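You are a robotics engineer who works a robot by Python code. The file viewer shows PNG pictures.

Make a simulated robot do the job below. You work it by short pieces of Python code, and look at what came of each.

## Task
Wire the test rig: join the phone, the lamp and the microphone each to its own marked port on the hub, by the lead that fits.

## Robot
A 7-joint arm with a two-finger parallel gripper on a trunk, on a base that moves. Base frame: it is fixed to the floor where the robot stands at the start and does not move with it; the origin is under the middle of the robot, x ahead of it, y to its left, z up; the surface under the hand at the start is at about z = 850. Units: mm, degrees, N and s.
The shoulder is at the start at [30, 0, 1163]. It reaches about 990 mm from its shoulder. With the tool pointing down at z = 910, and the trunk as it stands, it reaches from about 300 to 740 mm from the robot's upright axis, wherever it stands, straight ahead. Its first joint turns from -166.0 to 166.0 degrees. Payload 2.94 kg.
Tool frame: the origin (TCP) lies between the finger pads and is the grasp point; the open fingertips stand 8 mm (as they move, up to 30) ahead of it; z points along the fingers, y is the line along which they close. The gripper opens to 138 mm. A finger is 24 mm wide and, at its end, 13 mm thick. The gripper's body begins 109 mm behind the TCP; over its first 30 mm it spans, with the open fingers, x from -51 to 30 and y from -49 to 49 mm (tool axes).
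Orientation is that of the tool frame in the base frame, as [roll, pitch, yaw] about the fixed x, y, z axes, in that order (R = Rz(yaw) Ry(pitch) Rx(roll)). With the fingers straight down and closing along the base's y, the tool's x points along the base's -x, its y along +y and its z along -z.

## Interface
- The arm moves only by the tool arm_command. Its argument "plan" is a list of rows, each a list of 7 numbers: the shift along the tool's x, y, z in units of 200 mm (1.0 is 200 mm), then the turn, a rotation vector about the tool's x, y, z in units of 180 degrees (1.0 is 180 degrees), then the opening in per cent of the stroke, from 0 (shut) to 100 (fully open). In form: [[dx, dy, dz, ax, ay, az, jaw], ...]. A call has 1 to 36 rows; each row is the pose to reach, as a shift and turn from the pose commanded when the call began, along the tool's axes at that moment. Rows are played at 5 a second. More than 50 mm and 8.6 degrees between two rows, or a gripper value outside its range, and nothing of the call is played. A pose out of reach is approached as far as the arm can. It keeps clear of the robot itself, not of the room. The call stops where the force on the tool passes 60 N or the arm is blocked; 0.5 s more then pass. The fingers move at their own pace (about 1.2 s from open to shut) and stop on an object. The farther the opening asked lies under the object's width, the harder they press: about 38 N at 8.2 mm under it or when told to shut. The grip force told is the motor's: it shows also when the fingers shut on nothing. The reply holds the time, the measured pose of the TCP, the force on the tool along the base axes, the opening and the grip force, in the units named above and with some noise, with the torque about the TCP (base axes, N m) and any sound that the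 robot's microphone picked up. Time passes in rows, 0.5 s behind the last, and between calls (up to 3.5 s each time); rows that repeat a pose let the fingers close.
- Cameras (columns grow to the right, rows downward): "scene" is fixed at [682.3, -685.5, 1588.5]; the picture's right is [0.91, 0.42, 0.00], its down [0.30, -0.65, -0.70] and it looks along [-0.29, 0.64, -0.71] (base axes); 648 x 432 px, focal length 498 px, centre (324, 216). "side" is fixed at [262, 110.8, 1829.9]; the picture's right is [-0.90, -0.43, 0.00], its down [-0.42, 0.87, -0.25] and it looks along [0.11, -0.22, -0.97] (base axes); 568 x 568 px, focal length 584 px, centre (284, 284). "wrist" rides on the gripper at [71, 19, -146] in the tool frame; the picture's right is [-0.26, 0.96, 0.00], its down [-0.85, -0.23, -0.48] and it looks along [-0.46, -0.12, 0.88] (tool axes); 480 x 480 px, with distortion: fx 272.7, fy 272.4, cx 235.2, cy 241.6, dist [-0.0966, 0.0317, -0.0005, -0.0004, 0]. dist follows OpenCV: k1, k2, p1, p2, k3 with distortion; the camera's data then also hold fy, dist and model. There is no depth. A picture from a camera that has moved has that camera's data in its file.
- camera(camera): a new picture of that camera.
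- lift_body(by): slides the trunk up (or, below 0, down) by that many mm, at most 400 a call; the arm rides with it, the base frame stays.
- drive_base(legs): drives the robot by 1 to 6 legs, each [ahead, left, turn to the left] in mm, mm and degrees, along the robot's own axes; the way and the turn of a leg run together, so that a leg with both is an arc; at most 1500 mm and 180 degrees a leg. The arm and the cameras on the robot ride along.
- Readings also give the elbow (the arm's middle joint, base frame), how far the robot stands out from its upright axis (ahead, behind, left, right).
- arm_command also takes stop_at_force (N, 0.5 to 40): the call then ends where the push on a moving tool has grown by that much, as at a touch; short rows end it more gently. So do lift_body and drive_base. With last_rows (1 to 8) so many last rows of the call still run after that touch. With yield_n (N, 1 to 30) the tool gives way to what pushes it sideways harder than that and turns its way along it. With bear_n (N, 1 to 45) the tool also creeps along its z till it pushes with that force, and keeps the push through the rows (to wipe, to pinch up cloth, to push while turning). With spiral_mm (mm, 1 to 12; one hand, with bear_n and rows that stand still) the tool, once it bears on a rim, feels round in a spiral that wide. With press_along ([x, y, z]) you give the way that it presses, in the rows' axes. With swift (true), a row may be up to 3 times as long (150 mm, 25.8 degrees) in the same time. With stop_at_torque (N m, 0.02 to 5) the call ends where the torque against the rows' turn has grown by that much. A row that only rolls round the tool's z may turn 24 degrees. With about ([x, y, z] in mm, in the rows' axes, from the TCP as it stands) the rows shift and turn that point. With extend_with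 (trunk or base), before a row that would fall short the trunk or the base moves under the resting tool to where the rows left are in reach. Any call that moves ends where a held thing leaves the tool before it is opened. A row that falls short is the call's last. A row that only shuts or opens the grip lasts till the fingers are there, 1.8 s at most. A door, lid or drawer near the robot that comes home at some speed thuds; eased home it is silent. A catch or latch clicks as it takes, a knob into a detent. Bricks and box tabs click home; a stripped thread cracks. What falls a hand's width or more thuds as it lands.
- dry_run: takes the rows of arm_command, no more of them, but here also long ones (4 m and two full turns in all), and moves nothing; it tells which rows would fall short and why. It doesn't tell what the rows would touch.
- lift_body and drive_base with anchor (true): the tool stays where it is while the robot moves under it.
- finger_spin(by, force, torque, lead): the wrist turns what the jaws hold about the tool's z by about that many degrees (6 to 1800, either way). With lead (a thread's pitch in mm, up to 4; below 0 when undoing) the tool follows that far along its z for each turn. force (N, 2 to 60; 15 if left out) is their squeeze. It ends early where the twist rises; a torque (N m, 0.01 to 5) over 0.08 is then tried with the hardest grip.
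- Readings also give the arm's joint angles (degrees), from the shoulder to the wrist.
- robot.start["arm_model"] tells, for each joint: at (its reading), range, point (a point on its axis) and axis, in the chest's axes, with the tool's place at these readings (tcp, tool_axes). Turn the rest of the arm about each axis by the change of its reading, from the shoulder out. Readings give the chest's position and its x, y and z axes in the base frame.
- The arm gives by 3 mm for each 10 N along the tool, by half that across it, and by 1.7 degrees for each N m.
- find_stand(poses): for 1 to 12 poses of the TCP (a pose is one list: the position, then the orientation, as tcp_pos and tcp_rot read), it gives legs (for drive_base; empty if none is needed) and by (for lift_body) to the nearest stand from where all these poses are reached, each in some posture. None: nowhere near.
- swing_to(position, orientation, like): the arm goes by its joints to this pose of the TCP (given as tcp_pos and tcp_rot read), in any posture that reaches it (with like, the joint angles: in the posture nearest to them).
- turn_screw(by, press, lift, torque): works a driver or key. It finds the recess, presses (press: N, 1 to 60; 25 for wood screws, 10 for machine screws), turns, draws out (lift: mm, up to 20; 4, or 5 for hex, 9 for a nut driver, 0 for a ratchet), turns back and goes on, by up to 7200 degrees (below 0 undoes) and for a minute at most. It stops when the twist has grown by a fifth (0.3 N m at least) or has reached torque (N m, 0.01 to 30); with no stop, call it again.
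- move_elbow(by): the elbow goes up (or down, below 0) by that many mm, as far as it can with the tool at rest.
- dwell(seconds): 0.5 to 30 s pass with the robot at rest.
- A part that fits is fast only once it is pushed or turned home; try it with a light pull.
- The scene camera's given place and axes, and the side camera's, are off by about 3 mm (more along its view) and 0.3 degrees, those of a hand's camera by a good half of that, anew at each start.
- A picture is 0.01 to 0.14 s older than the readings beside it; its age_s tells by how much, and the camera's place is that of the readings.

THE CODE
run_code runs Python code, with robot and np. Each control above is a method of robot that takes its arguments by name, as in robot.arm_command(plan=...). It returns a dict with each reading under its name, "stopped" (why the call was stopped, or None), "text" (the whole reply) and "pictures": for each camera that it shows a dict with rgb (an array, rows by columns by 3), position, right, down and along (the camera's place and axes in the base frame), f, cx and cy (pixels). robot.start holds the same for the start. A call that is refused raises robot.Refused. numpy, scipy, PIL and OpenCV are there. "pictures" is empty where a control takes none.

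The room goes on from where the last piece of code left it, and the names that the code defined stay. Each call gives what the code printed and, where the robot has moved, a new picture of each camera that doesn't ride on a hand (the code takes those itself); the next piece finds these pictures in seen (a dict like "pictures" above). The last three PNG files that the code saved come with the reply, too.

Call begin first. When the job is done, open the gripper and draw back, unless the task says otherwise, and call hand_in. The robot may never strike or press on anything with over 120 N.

Request:
begin()

```text
The code runs in /workdir/runs/start0.
t: 0.0
tcp_pos: [212.5, -267.7, 1182.7]
tcp_rot: [179.9, 0.1, -179.9]
force: [0.3, 0.6, 0.5]
ft_torque: [0.0, 0.03, -0.01]
width: 138.0
grasp_force: 0.0
joint angles: [27.5, -9.7, -24.8, 115.5, -4.2, 73.4, -50.8]
elbow: [-4.4, 0.7, 1523.3]
trunk travel left (down, up): [-383.0, 71.0]
robot x, y, heading: [-1.4, -1.3, 0.1]
stands out: [283.0, 283.0, 283.0, 361.0]
chest position: [-0.4, -0.2, 1162.4]
chest axes: [[1.0, 0.0, 0.0], [0.0, 1.0, 0.0], [0.0, 0.0, 1.0]]
at 0 s; pictures: scene, side
```

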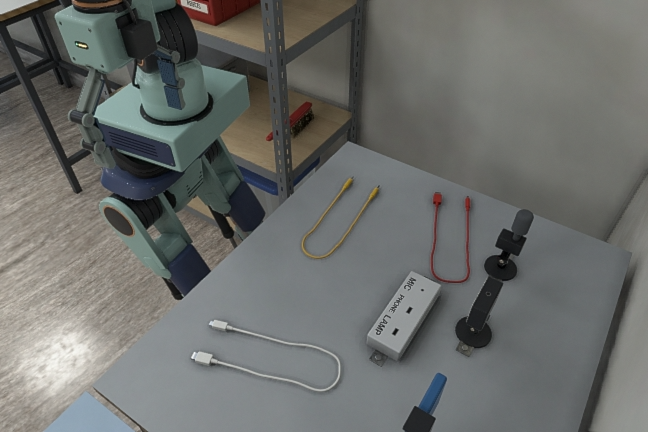

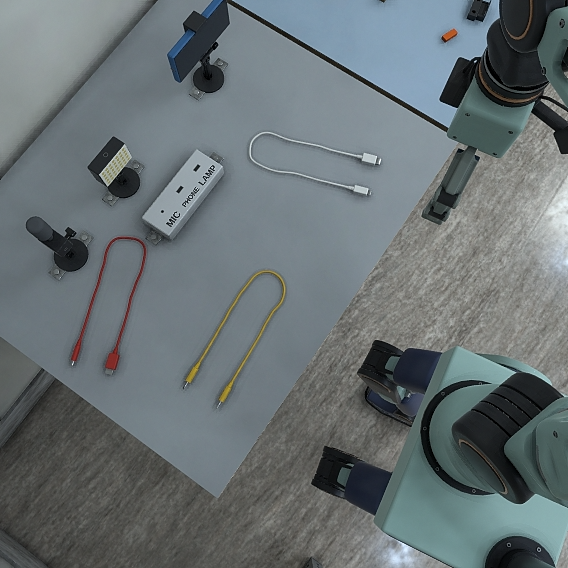

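```python
import numpy as np, cv2, json
from PIL import Image
print({k:(v if k not in('pictures',) else None) for k,v in robot.start.items()})
for k,p in robot.start['pictures'].items():
    print(k,{a:b for a,b in p.items() if a!='rgb'})
    Image.fromarray(p['rgb']).resize((p['rgb'].shape[1]*2,p['rgb'].shape[0]*2),Image.LANCZOS).save(f'{k}0.png')
r=robot.camera(camera='wrist')
p=r['pictures']['wrist']
print({a:b for a,b in p.items() if a!='rgb'})
Image.fromarray(p['rgb']).resize((960,960),Image.LANCZOS).save('w0.png')
```

```text
{'stopped': None, 'text': 't: 0.0\ntcp_pos: [212.5, -267.7, 1182.7]\ntcp_rot: [179.9, 0.1, -179.9]\nforce: [0.3, 0.6, 0.5]\nft_torque: [0.0, 0.03, -0.01]\nwidth: 138.0\ngrasp_force: 0.0\njoint angles: [27.5, -9.7, -24.8, 115.5, -4.2, 73.4, -50.8]\nelbow: [-4.4, 0.7, 1523.3]\ntrunk travel left (down, up): [-383.0, 71.0]\nrobot x, y, heading: [-1.4, -1.3, 0.1]\nstands out: [283.0, 283.0, 283.0, 361.0]\nchest position: [-0.4, -0.2, 1162.4]\nchest axes: [[1.0, 0.0, 0.0], [0.0, 1.0, 0.0], [0.0, 0.0, 1.0]]', 't': 0.0, 'tcp_pos': [212.5, -267.7, 1182.7], 'tcp_rot': [179.9, 0.1, -179.9], 'force': [0.3, 0.6, 0.5], 'ft_torque': [0.0, 0.03, -0.01], 'width': 138.0, 'grasp_force': 0.0, 'joint angles': [27.5, -9.7, -24.8, 115.5, -4.2, 73.4, -50.8], 'elbow': [-4.4, 0.7, 1523.3], 'trunk travel left (down, up)': [-383.0, 71.0], 'robot x, y, heading': [-1.4, -1.3, 0.1], 'stands out': [283.0, 283.0, 283.0, 361.0], 'chest position': [-0.4, -0.2, 1162.4], 'chest axes': [[1.0, 0.0, 0.0], [0.0, 1.0, 0.0], [0.0, 0.0, 1.0]], 'pictures': None, 'arm_model': {'at': [27.52, -9.72, -24.81, 115.47, -4.23, 73.4, -50.81], 'range': [[-164.0, 164.0], [-84.0, 118.0], [-147.0, 147.0], [2.0, 147.0], [-164.0, 164.0], [-115.0, 115.0], [-172.0, 172.0]], 'point': [[30.0, 0.0, -140.0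], [30.0, 0.0, 0.0], [13.8, 8.4, 106.4], [-3.4, 1.2, 360.1], [68.6, -91.1, 360.8], [212.8, -267.9, 292.8], [212.8, -267.9, 222.8]], 'axis': [[0.0, 0.0, -1.0], [0.4621, 0.8868, 0.0], [-0.1497, 0.078, 0.9856], [0.7863, 0.6138, 0.0708], [0.6056, -0.7428, -0.2855], [0.7751, 0.6319, 0.0001], [0.0002, -0.0001, -1.0]], 'slides': [False, False, False, False, False, False, False], 'tcp': [212.8, -267.9, 20.8], 'tool_axes': [[-1.0, 0.0001, -0.0002], [0.0001, 1.0, -0.0001], [0.0002, -0.0001, -1.0]]}}
scene {'position': array([ 682.3, -685.5, 1588.5]), 'right': array([0.9091, 0.4165, 0.    ]), 'down': array([ 0.2964, -0.647 , -0.7026]), 'along': array([-0.2926,  0.6388, -0.7116]), 'f': 497.6, 'cx': 324.0, 'cy': 216.0, 'age_s': 0.102}
wrist {'position': array([ 142.5, -248.4, 1328.1]), 'right': array([2.623e-01, 9.649e-01, 1.000e-04]), 'down': array([ 0.849 , -0.2308,  0.4753]), 'along': array([ 0.4587, -0.1246, -0.8798]), 'f': 272.7, 'cx': 235.2, 'cy': 241.6, 'fy': 272.4, 'dist': array([-0.0966,  0.0317, -0.0005, -0.0004,  0.    ]), 'model': 'radial', 'age_s': 0.039}
side {'position': array([ 262. ,  110.8, 1829.9]), 'right': array([-0.9024, -0.4309,  0.    ]), 'down': array([-0.4174,  0.874 , -0.2489]), 'along': array([ 0.1073, -0.2246, -0.9685]), 'f': 584.2, 'cx': 284.0, 'cy': 284.0, 'age_s': 0.066}
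{'position': array([ 142.5, -248.4, 1328.1]), 'right': array([2.623e-01, 9.649e-01, 1.000e-04]), 'down': array([ 0.849 , -0.2308,  0.4753]), 'along': array([ 0.4587, -0.1246, -0.8798]), 'f': 272.7, 'cx': 235.2, 'cy': 241.6, 'fy': 272.4, 'dist': array([-0.0966,  0.0317, -0.0005, -0.0004,  0.    ]), 'model': 'radial', 'age_s': 0.039}
at 0 s; pictures: wrist0.png, side0.png, w0.png
```

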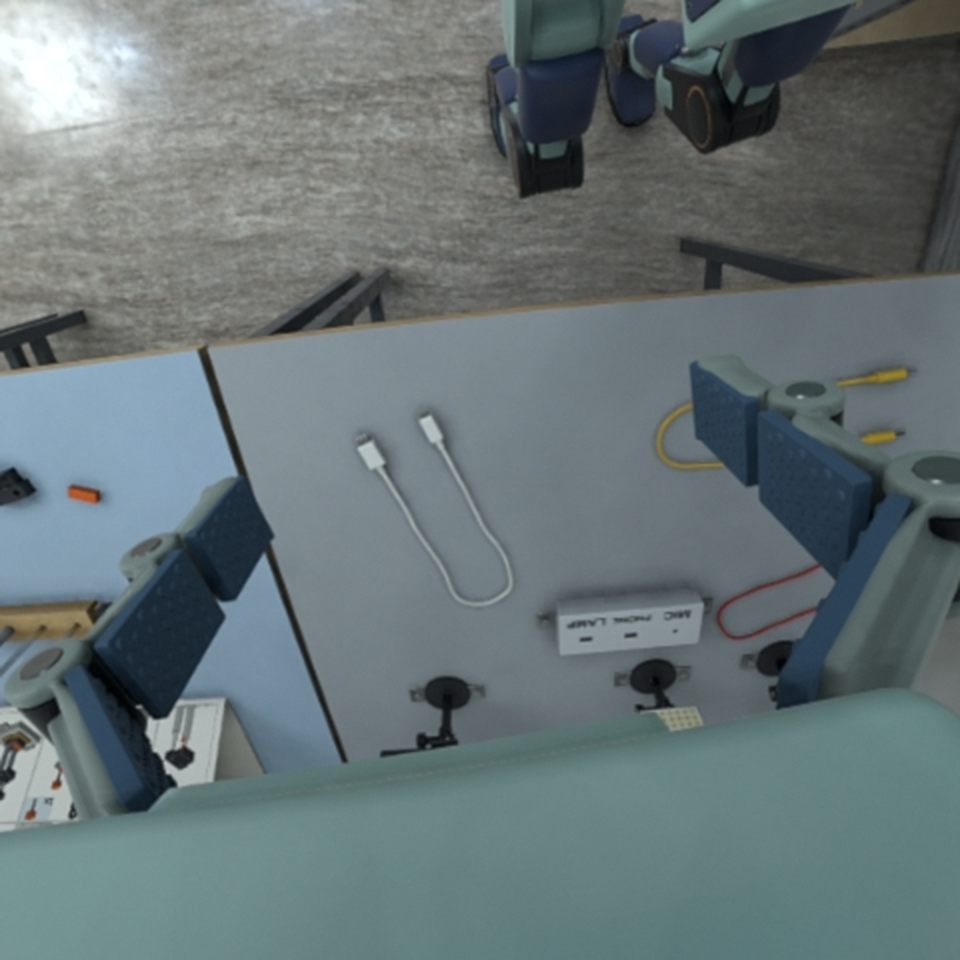

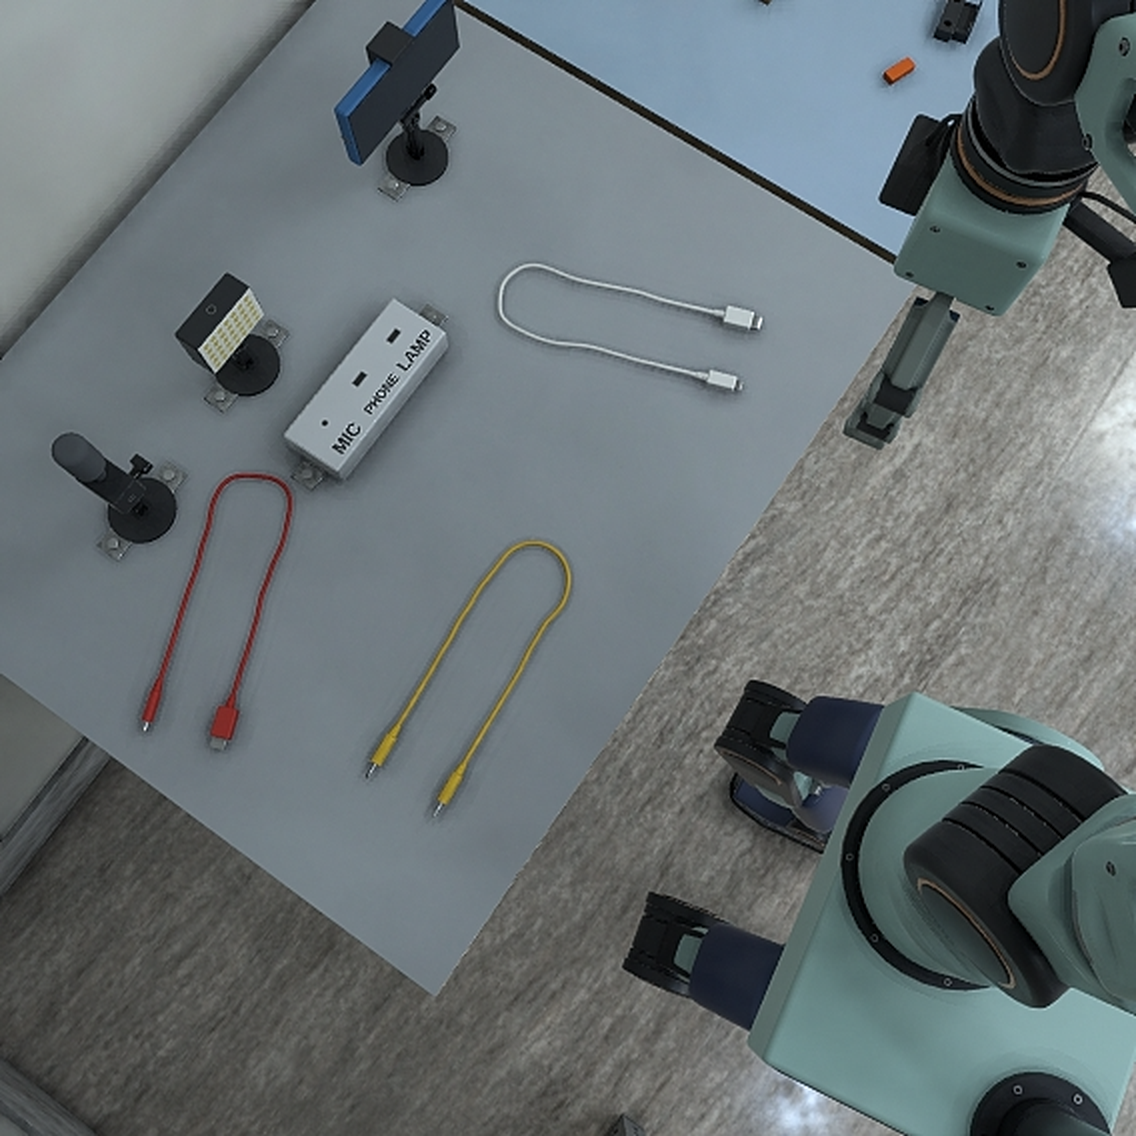

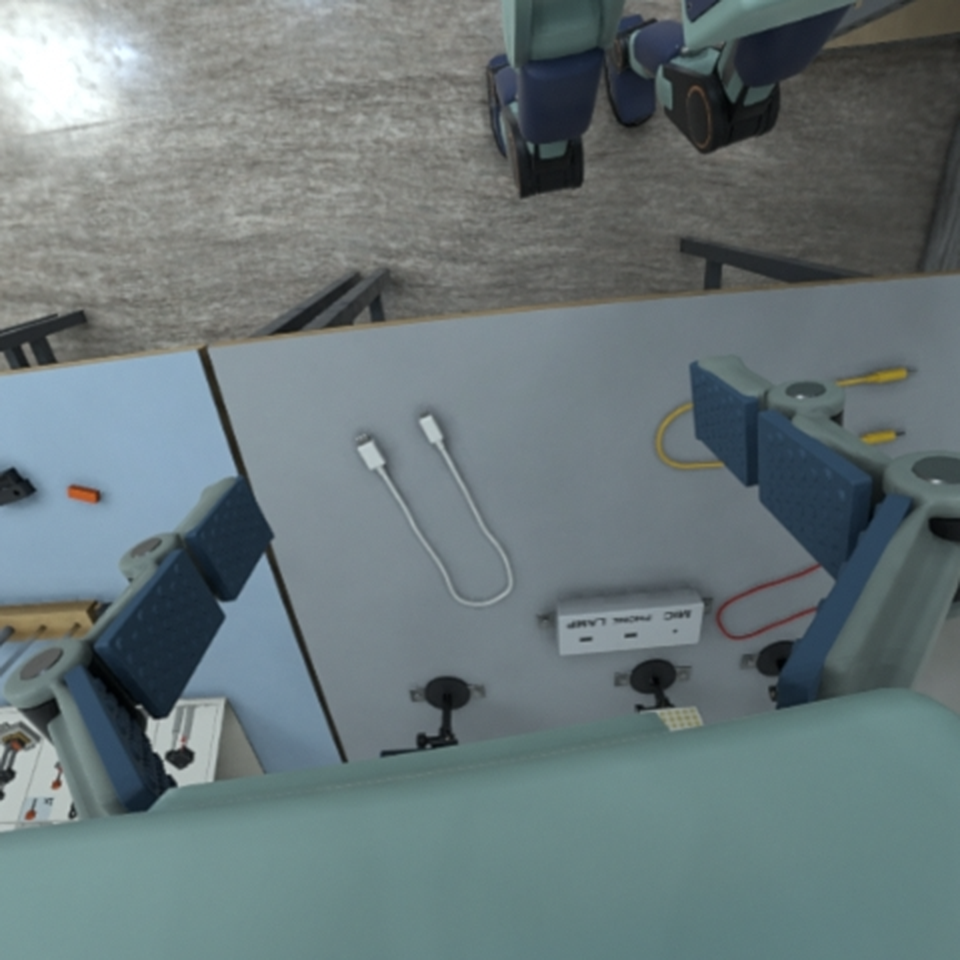

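```python
from scipy.spatial.transform import Rotation as Rot
import math
np.set_printoptions(precision=2,suppress=True,linewidth=160)
def Rof(rpy): return Rot.from_euler('xyz',rpy,degrees=True).as_matrix()
def rpyof(R): return Rot.from_matrix(R).as_euler('xyz',degrees=True)
def ray(p,u,v):
    if 'dist' in p:
        K=np.array([[p['f'],0,p['cx']],[0,p['fy'],p['cy']],[0,0,1]])
        x,y=cv2.undistortPoints(np.array([[[u,v]]],float),K,np.array(p['dist'],float))[0,0]
    else:
        x,y=(u-p['cx'])/p['f'],(v-p['cy'])/p['f']
    d=np.array(p['along'])+x*np.array(p['right'])+y*np.array(p['down'])
    return np.array(p['position'],float),d/np.linalg.norm(d)
def onz(p,u,v,z):
    o,d=ray(p,u,v); return o+d*(z-o[2])/d[2]
def proj(p,X):
    X=np.atleast_2d(np.array(X,float))-p['position']
    c=np.stack([X@p['right'],X@p['down'],X@p['along']],1)
    x=c[:,0]/c[:,2];y=c[:,1]/c[:,2]
    if 'dist' in p:
        k1,k2,p1,p2,k3=p['dist'];r2=x*x+y*y;f=1+k1*r2+k2*r2*r2+k3*r2**3
        x,y=x*f+2*p1*x*y+p2*(r2+2*x*x),y*f+p1*(r2+2*y*y)+2*p2*x*y
        return np.stack([p['cx']+p['f']*x,p['cy']+p['fy']*y],1).squeeze()
    return np.stack([p['cx']+p['f']*x,p['cy']+p['f']*y],1).squeeze()
def tri(obs):
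    A=np.zeros((3,3));b=np.zeros(3);rs=[]
    for p,u,v in obs:
        o,d=ray(p,u,v);M=np.eye(3)-np.outer(d,d);A+=M;b+=M@o;rs.append((o,M))
    X=np.linalg.solve(A,b)
    return X,np.array([np.linalg.norm(M@(X-o)) for o,M in rs])
def crop(p,u,v,h,s,name=None,grid=10,gamma=1.0,hv=None):
    im=p['rgb'];hv=hv or h
    u0=int(round(u))-h;v0=int(round(v))-hv
    pad=cv2.copyMakeBorder(im,600,600,600,600,cv2.BORDER_CONSTANT)
    c=pad[v0+600:v0+600+2*hv,u0+600:u0+600+2*h]
    if gamma!=1: c=(255*(c/255.)**gamma).astype(np.uint8)
    c=cv2.resize(c,None,fx=s,fy=s,interpolation=cv2.INTER_CUBIC)
    if grid:
        for x in range((u0//grid+1)*grid,u0+2*h,grid):
            X=int((x-u0+.5)*s);cv2.line(c,(X,0),(X,8),(255,255,0),1);cv2.putText(c,str(x),(X-12,20),0,.4,(255,255,0),1)
        for y in range((v0//grid+1)*grid,v0+2*hv,grid):
            Y=int((y-v0+.5)*s);cv2.line(c,(0,Y),(8,Y),(255,255,0),1);cv2.putText(c,str(y),(10,Y+4),0,.4,(255,255,0),1)
    if name: Image.fromarray(c).save(name)
    return c
S0=robot.start['pictures']['scene'];D0=robot.start['pictures']['side']
for n,a,b in [('mic port',(422.5,290),(162.3,211.3)),('phone port',(409,310),(179.5,189.3)),('lamp port',(395.5,331),(196.5,167.5)),('lamp socket',(488,294),(105.5,154.5)),('corner',(349,141),(218,497.5)),('wA',(202,358),(370,159)),('wC',(218,325),(361,190)),('y1',(348,184),(225,394)),('y2',(374,193),(191,374)),('rA',(437,200),(112,361)),('rb',(468,203),(75,353))]:
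    print(n,*tri([(S0,*a),(D0,*b)]))
crop(S0,470,300,130,4,'a.png',20,0.7)
crop(D0,130,150,130,4,'b.png',20,0.7)
```

```text
mic port [ 619.72 -137.47  870.99] [2.64 2.64]
phone port [ 611.44 -187.24  871.12] [2.03 2.03]
lamp port [ 603.65 -236.78  872.37] [2.36 2.36]
lamp socket [ 721.65 -164.25  951.82] [2.34 2.34]
corner [318.8  246.64 840.97] [4.29 4.29]
wA [ 331.06 -399.31  846.32] [0.65 0.65]
wC [ 321.04 -335.79  847.  ] [0.32 0.32]
y1 [380.77  95.9  843.77] [2.62 2.62]
y2 [445.9   90.59 845.85] [1.59 1.59]
rA [577.18 128.75 843.39] [1.96 1.96]
rb [640.16 144.07 845.91] [2.62 2.62]
at 0 s; pictures: a.png, b.png
```

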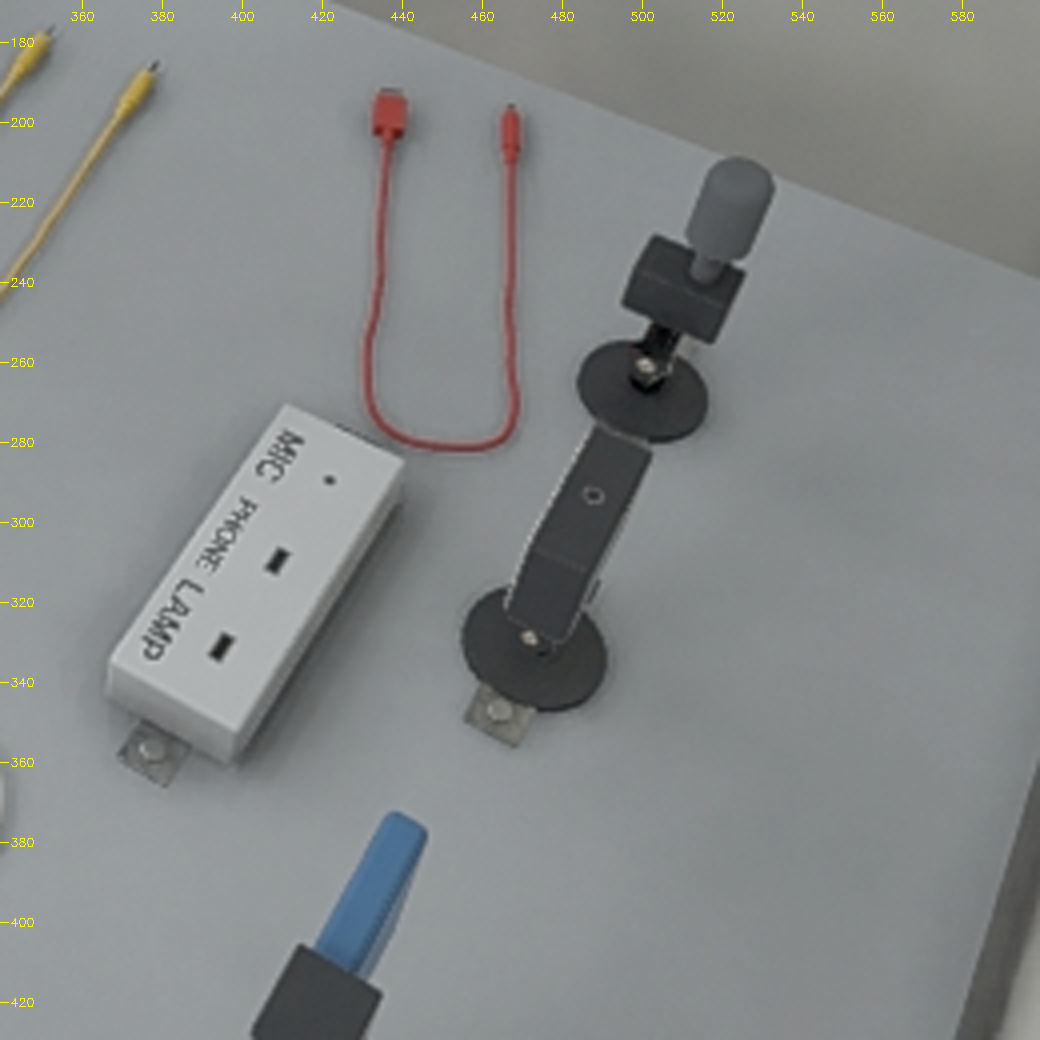

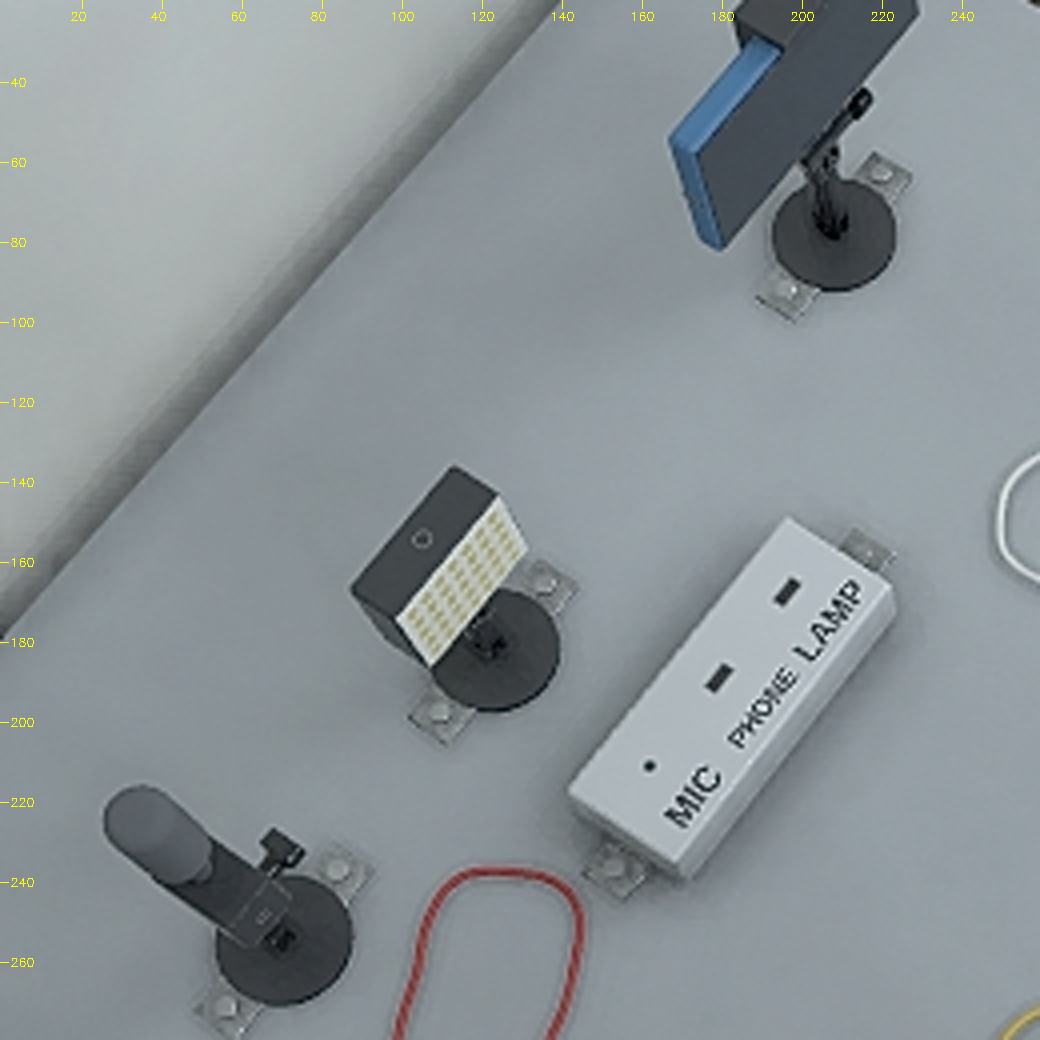

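```python
for n,uv in [('backL',(0,179)),('backR',(135,18)),('frontL',(218,497)),('frontR',(448,131)),('leftside',(0,338)),('right',(228,2))]:
    print(n,onz(D0,*uv,842))
class St: pass
st=St(); st.r=robot.start
def upd(r):
    st.r=r; return r
def pose():
    return np.array(st.r['tcp_pos'],float),Rof(st.r['tcp_rot'])
st.P,st.R=pose(); st.jaw=100.
def show(r=None):
    r=r or st.r
    print('t',r['t'],'pos',r['tcp_pos'],'rot',r['tcp_rot'],'F',r['force'],'T',r['ft_torque'],'w',r['width'],'g',r['grasp_force'],'stop',r['stopped'],'q',r['joint angles'])
    ex=[l for l in r['text'].split('\n') if not l.split(':')[0] in ('t','tcp_pos','tcp_rot','force','ft_torque','width','grasp_force','joint angles','elbow','trunk travel left (down, up)','robot x, y, heading','stands out','chest position','chest axes')]
    if ex: print('   ',ex)
def rowof(P,R,jaw,P0,R0):
    d=R0.T@(np.array(P)-P0)/200
    a=Rot.from_matrix(R0.T@R).as_rotvec()/np.pi
    return [*map(float,d),*map(float,a),float(jaw)]
def interp(P0,R0,P,R,step,astep,n=None):
    rv=Rot.from_matrix(R0.T@R).as_rotvec()
    n=n or max(1,int(np.ceil(np.linalg.norm(P-P0)/step)),int(np.ceil(np.degrees(np.linalg.norm(rv))/astep)))
    return [(P0+(P-P0)*i/n,R0@Rot.from_rotvec(rv*i/n).as_matrix()) for i in range(1,n+1)]
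def play(poses,jaw=None,quiet=False,**kw):
    if jaw is not None: st.jaw=jaw
    r=None
    for i in range(0,len(poses),36):
        ch=poses[i:i+36]
        r=upd(robot.arm_command(plan=[rowof(P,R,st.jaw,st.P,st.R) for P,R in ch],**kw))
        Pm,Rm=pose()
        st.P,st.R=ch[-1]
        bad=np.linalg.norm(Pm-st.P)>8
        if r['stopped'] or bad or 'bear_n' in kw or 'yield_n' in kw:
            st.P,st.R=Pm,Rm
            if bad and not r['stopped'] and not kw: print('FELL SHORT')
            break
    if not quiet or r['stopped']: show(r)
    return r
def go(P=None,R=None,jaw=None,step=35,astep=7,hold=0,**kw):
    P=st.P.copy() if P is None else np.array(P,float); R=st.R if R is None else R
    ps=interp(st.P,st.R,P,R,step,astep)
    return play(ps+[ps[-1]]*hold,jaw,**kw)
def dry(lst):
    r=robot.dry_run(plan=[rowof(P,R,st.jaw,st.P,st.R) for P,R in lst]); print(r['text']); return r
def Rz(a): return Rot.from_euler('z',a,degrees=True).as_matrix()
def Ry(a): return Rot.from_euler('y',a,degrees=True).as_matrix()
def Rx(a): return Rot.from_euler('x',a,degrees=True).as_matrix()
RD=np.diag([-1.,1,-1])
def ori(yaw,tilt=0,roll=0):
    # fingers down, leaning so that they point toward heading yaw by tilt; roll about tool z
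    return Rz(yaw)@Ry(-tilt)@RD@Rz(roll)
W={}
def snap(name=None,n=1,save=True,s=2):
    ps=[]
    for i in range(n):
        r=robot.camera(camera='wrist'); ps.append(r['pictures']['wrist'])
        if 'tcp_pos' in r: upd(r)
    p=dict(ps[0])
    if n>1:
        p['rgb']=np.mean([q['rgb'].astype(float) for q in ps],0).round().astype(np.uint8)
        for k in ('position','right','down','along'): p[k]=np.mean([q[k] for q in ps],0)
    p['P'],p['R']=pose()
    if name:
        W[name]=p
        if save: crop(p,240,240,240,s,name+'.png',40)
    return p
print(ori(0,45))
print(robot.camera(camera='wrist').keys())
go([300,-350,1050],ori(0),jaw=100)
snap('w1')
```

```text
backL [926.12 -73.37 842.  ]
backR [ 871.38 -481.42  842.  ]
frontL [315.22 243.93 842.  ]
frontR [ 221.85 -517.45  842.  ]
leftside [767.56 176.22 842.  ]
right [ 722.31 -593.93  842.  ]
[[-0.71  0.    0.71]
 [ 0.    1.    0.  ]
 [-0.71  0.   -0.71]]
dict_keys(['stopped', 'text', 'taken', 'pictures'])
t 1.7 pos [300.2, -349.2, 1049.4] rot [179.8, 0.0, -179.9] F [0.2, 0.3, -0.3] T [0.0, -0.02, 0.02] w 138.0 g 0.1 stop None q [30.8, 18.5, -25.4, 108.5, 9.5, 55.2, -60.5]
    ["joints allow a turn about the tool's z of: [280.0, -120.0]"]
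at 2 s; pictures: scene, side, w1.png
```

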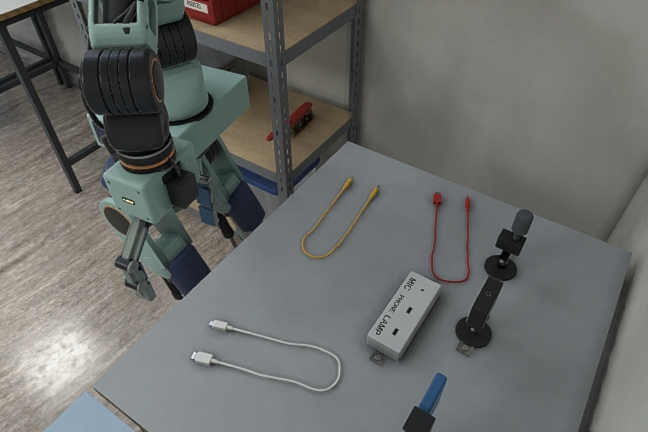

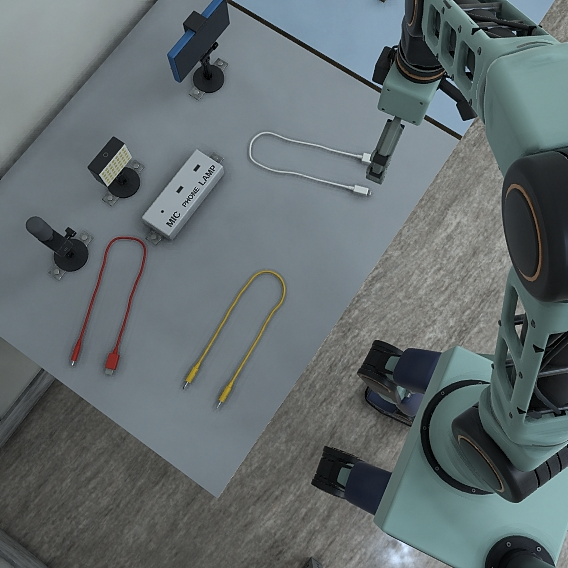

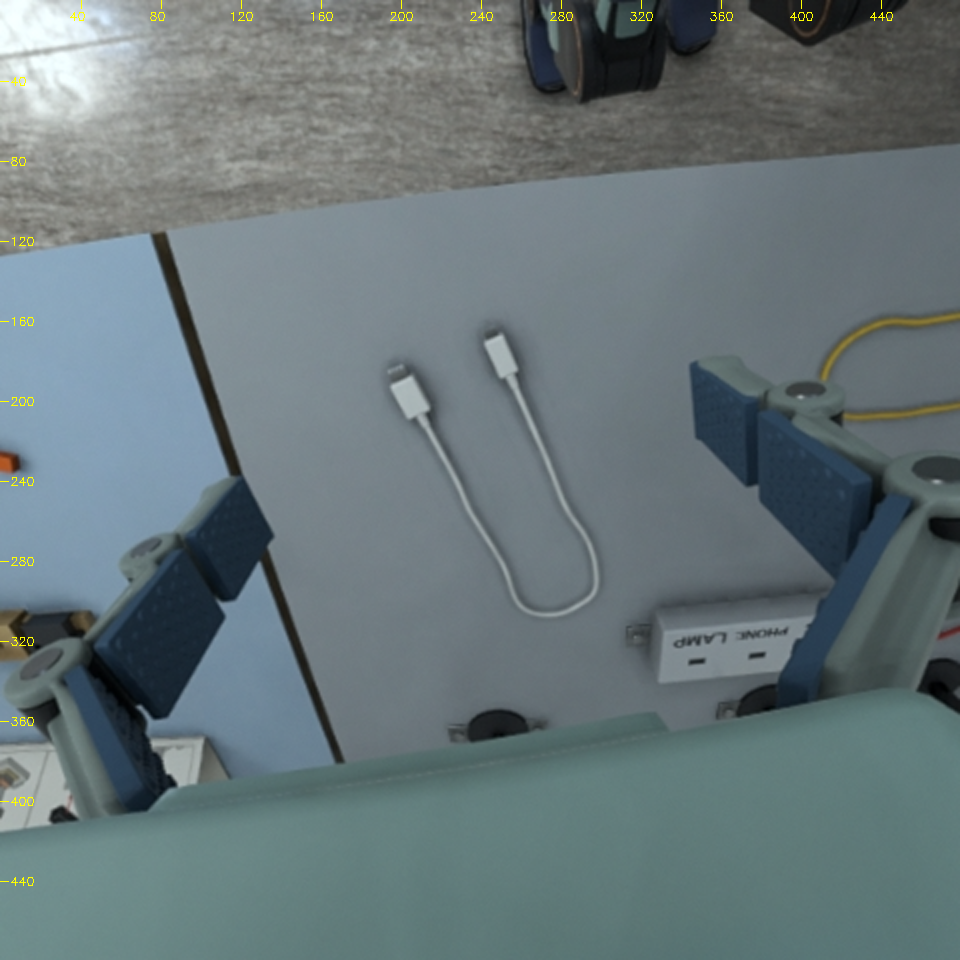

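```python
go([340,-365,890],ori(-5),jaw=100)
p=snap('w2',n=4)
u,v=proj(p,[325,-368,846])
crop(p,u,v,70,7,'a.png',10)
```

```text
t 3.2 pos [339.8, -364.8, 890.8] rot [179.9, -0.1, 174.9] F [0.7, 0.0, 0.0] T [-0.01, -0.02, 0.02] w 138.0 g 0.1 stop None q [34.9, 39.3, -18.7, 106.6, 19.6, 37.4, -60.3]
    ["joints allow a turn about the tool's z of: [270.0, -180.0]"]
at 3 s; pictures: scene, side, w2.png, a.png
```

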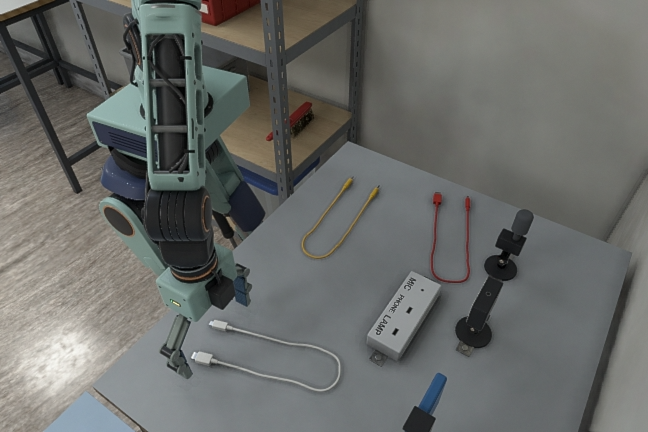

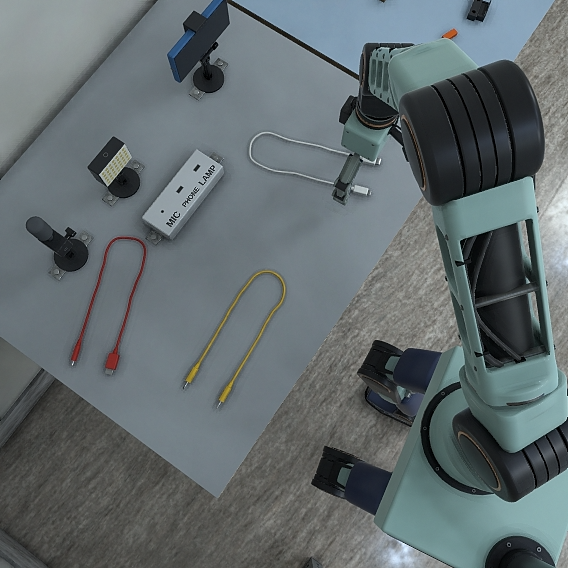

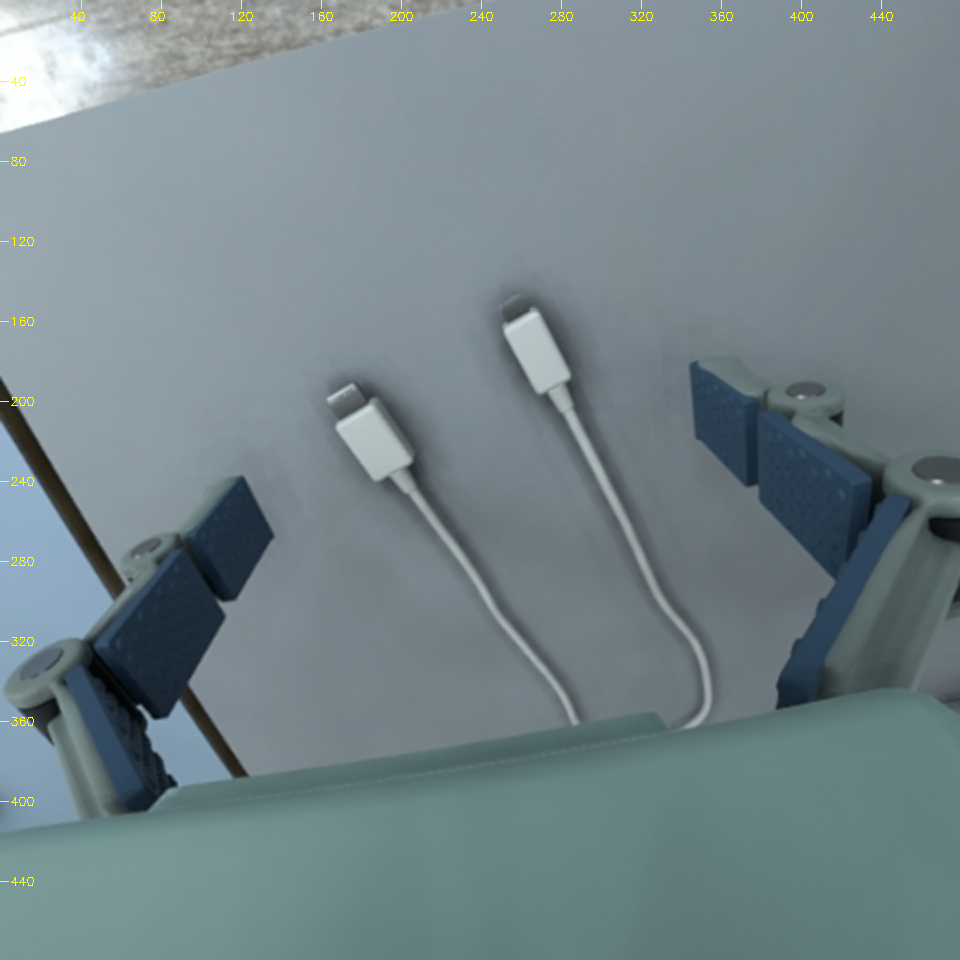

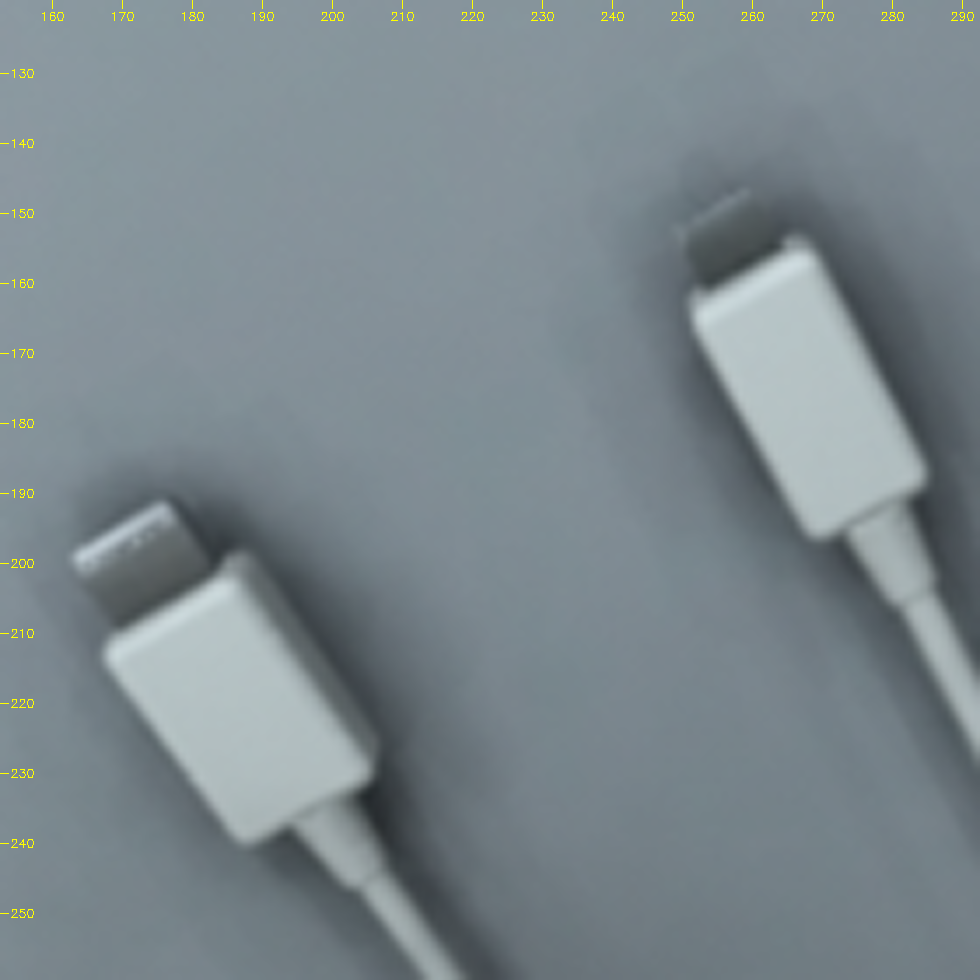

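```python
go([340,-365,980],ori(-5))
go([560,-200,980],ori(-9))
p=snap('h0',n=1)
```

```text
t 4.3 pos [337.3, -367.8, 978.3] rot [179.9, 0.0, 174.9] F [-0.4, -0.1, -0.5] T [0.03, 0.03, -0.01] w 138.0 g 0.1 stop None q [32.5, 29.7, -22.2, 105.0, 14.7, 48.1, -56.8]
    ["joints allow a turn about the tool's z of: [270.0, -170.0]"]
t 6.4 pos [559.2, -203.4, 981.1] rot [180.0, -0.3, 170.8] F [-0.2, 0.2, 0.3] T [0.0, -0.02, -0.04] w 138.0 g 0.0 stop None q [8.0, 41.5, -19.9, 83.1, 15.3, 58.3, -22.1]
    ["joints allow a turn about the tool's z of: [220.0, -190.0]"]
at 6 s; pictures: scene, side, h0.png
```

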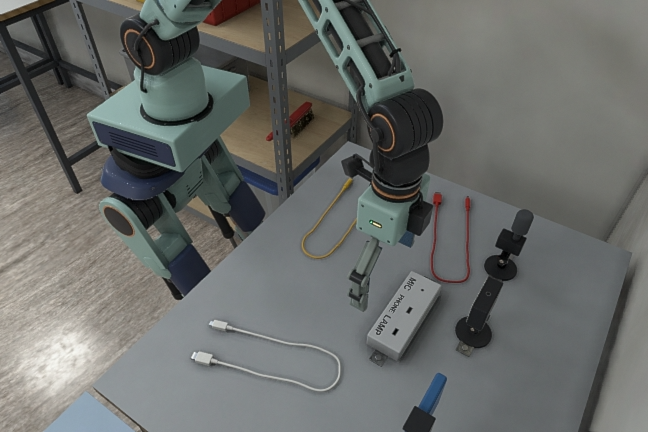

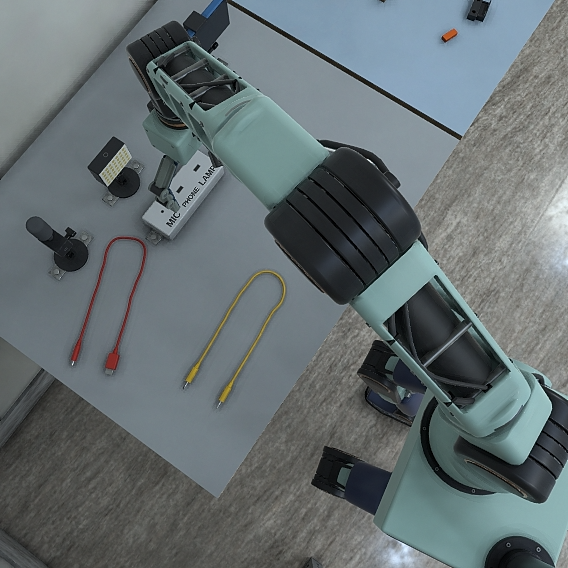

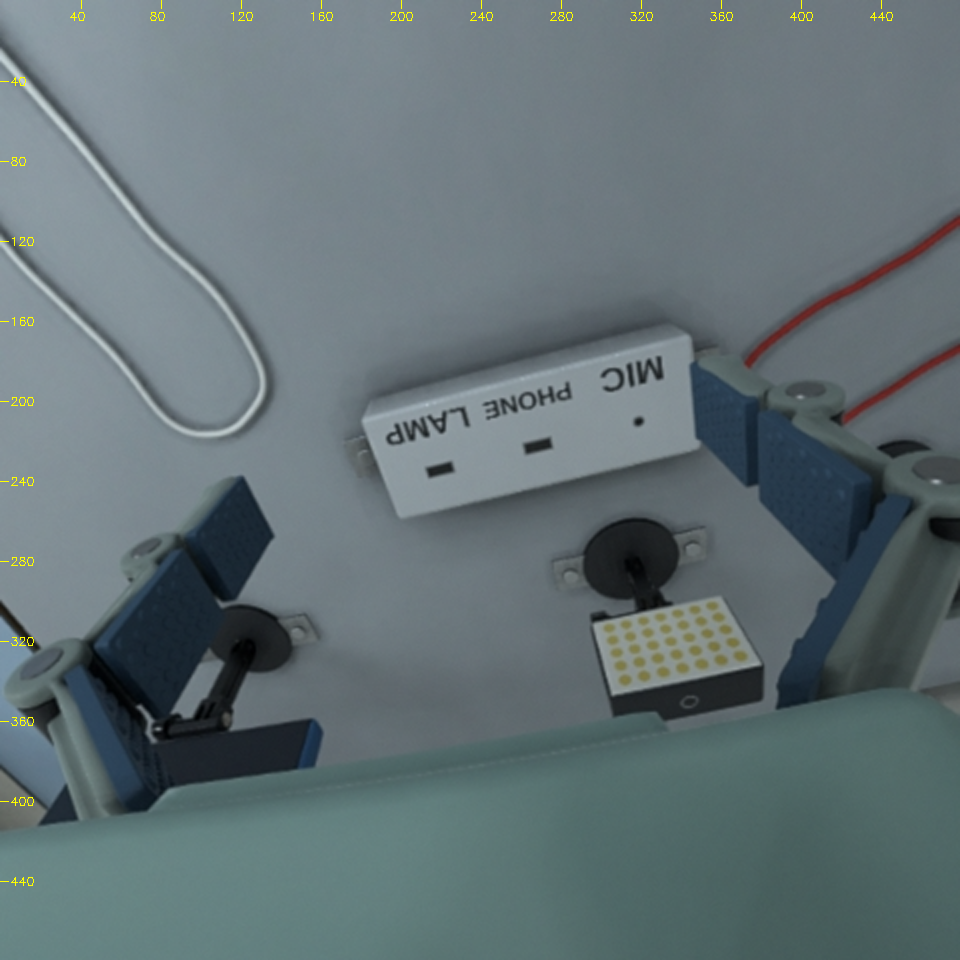

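```python
go([520,-200,1000],ori(-9))
go([520,-200,1000],ori(81))
go([520,-200,1000],ori(171),hold=2)
go([535,-185,900],ori(171),hold=3)
p=snap('h1',n=6)
u,v=proj(p,[608,-212,871])
crop(p,u,v,70,7,'a.png',10,0.5)
```

```text
t 7.2 pos [520.5, -201.4, 999.0] rot [179.9, 0.0, 170.7] F [-0.3, -0.1, -0.4] T [0.02, -0.05, 0.03] w 138.0 g 0.1 stop None q [7.5, 34.3, -20.6, 92.6, 14.0, 55.6, -23.6]
    ["joints allow a turn about the tool's z of: [230.0, -200.0]"]
t 10.2 pos [520.2, -201.0, 999.3] rot [-179.9, 0.0, -98.9] F [0.1, -0.1, 0.0] T [0.05, -0.01, 0.03] w 138.0 g 0.0 stop None q [21.6, 32.7, -0.8, 92.7, 0.4, 54.4, -103.7]
    ["joints allow a turn about the tool's z of: [320.0, -110.0]"]
t 13.5 pos [520.0, -200.9, 998.9] rot [179.9, 0.4, -9.0] F [0.0, 0.0, 0.4] T [0.03, 0.03, -0.03] w 138.0 g 0.1 stop None q [49.1, 38.7, 38.6, 92.0, -27.2, 59.3, -173.2]
    ['mean force: [0.01, 0.43, -0.1]', "joints allow a turn about the tool's z of: [360.0, -20.0]"]
t 14.7 pos [537.6, -188.9, 900.9] rot [179.8, -0.1, -9.2] F [-0.1, -0.2, 0.6] T [-0.01, 0.0, -0.02] w 138.0 g 0.0 stop None q [45.5, 49.7, 36.6, 92.6, -36.5, 50.2, -165.3]
    ['mean force: [0.58, 0.05, -0.46]', "joints allow a turn about the tool's z of: [360.0, -20.0]"]
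at 15 s; pictures: scene, side, h1.png, a.png
```

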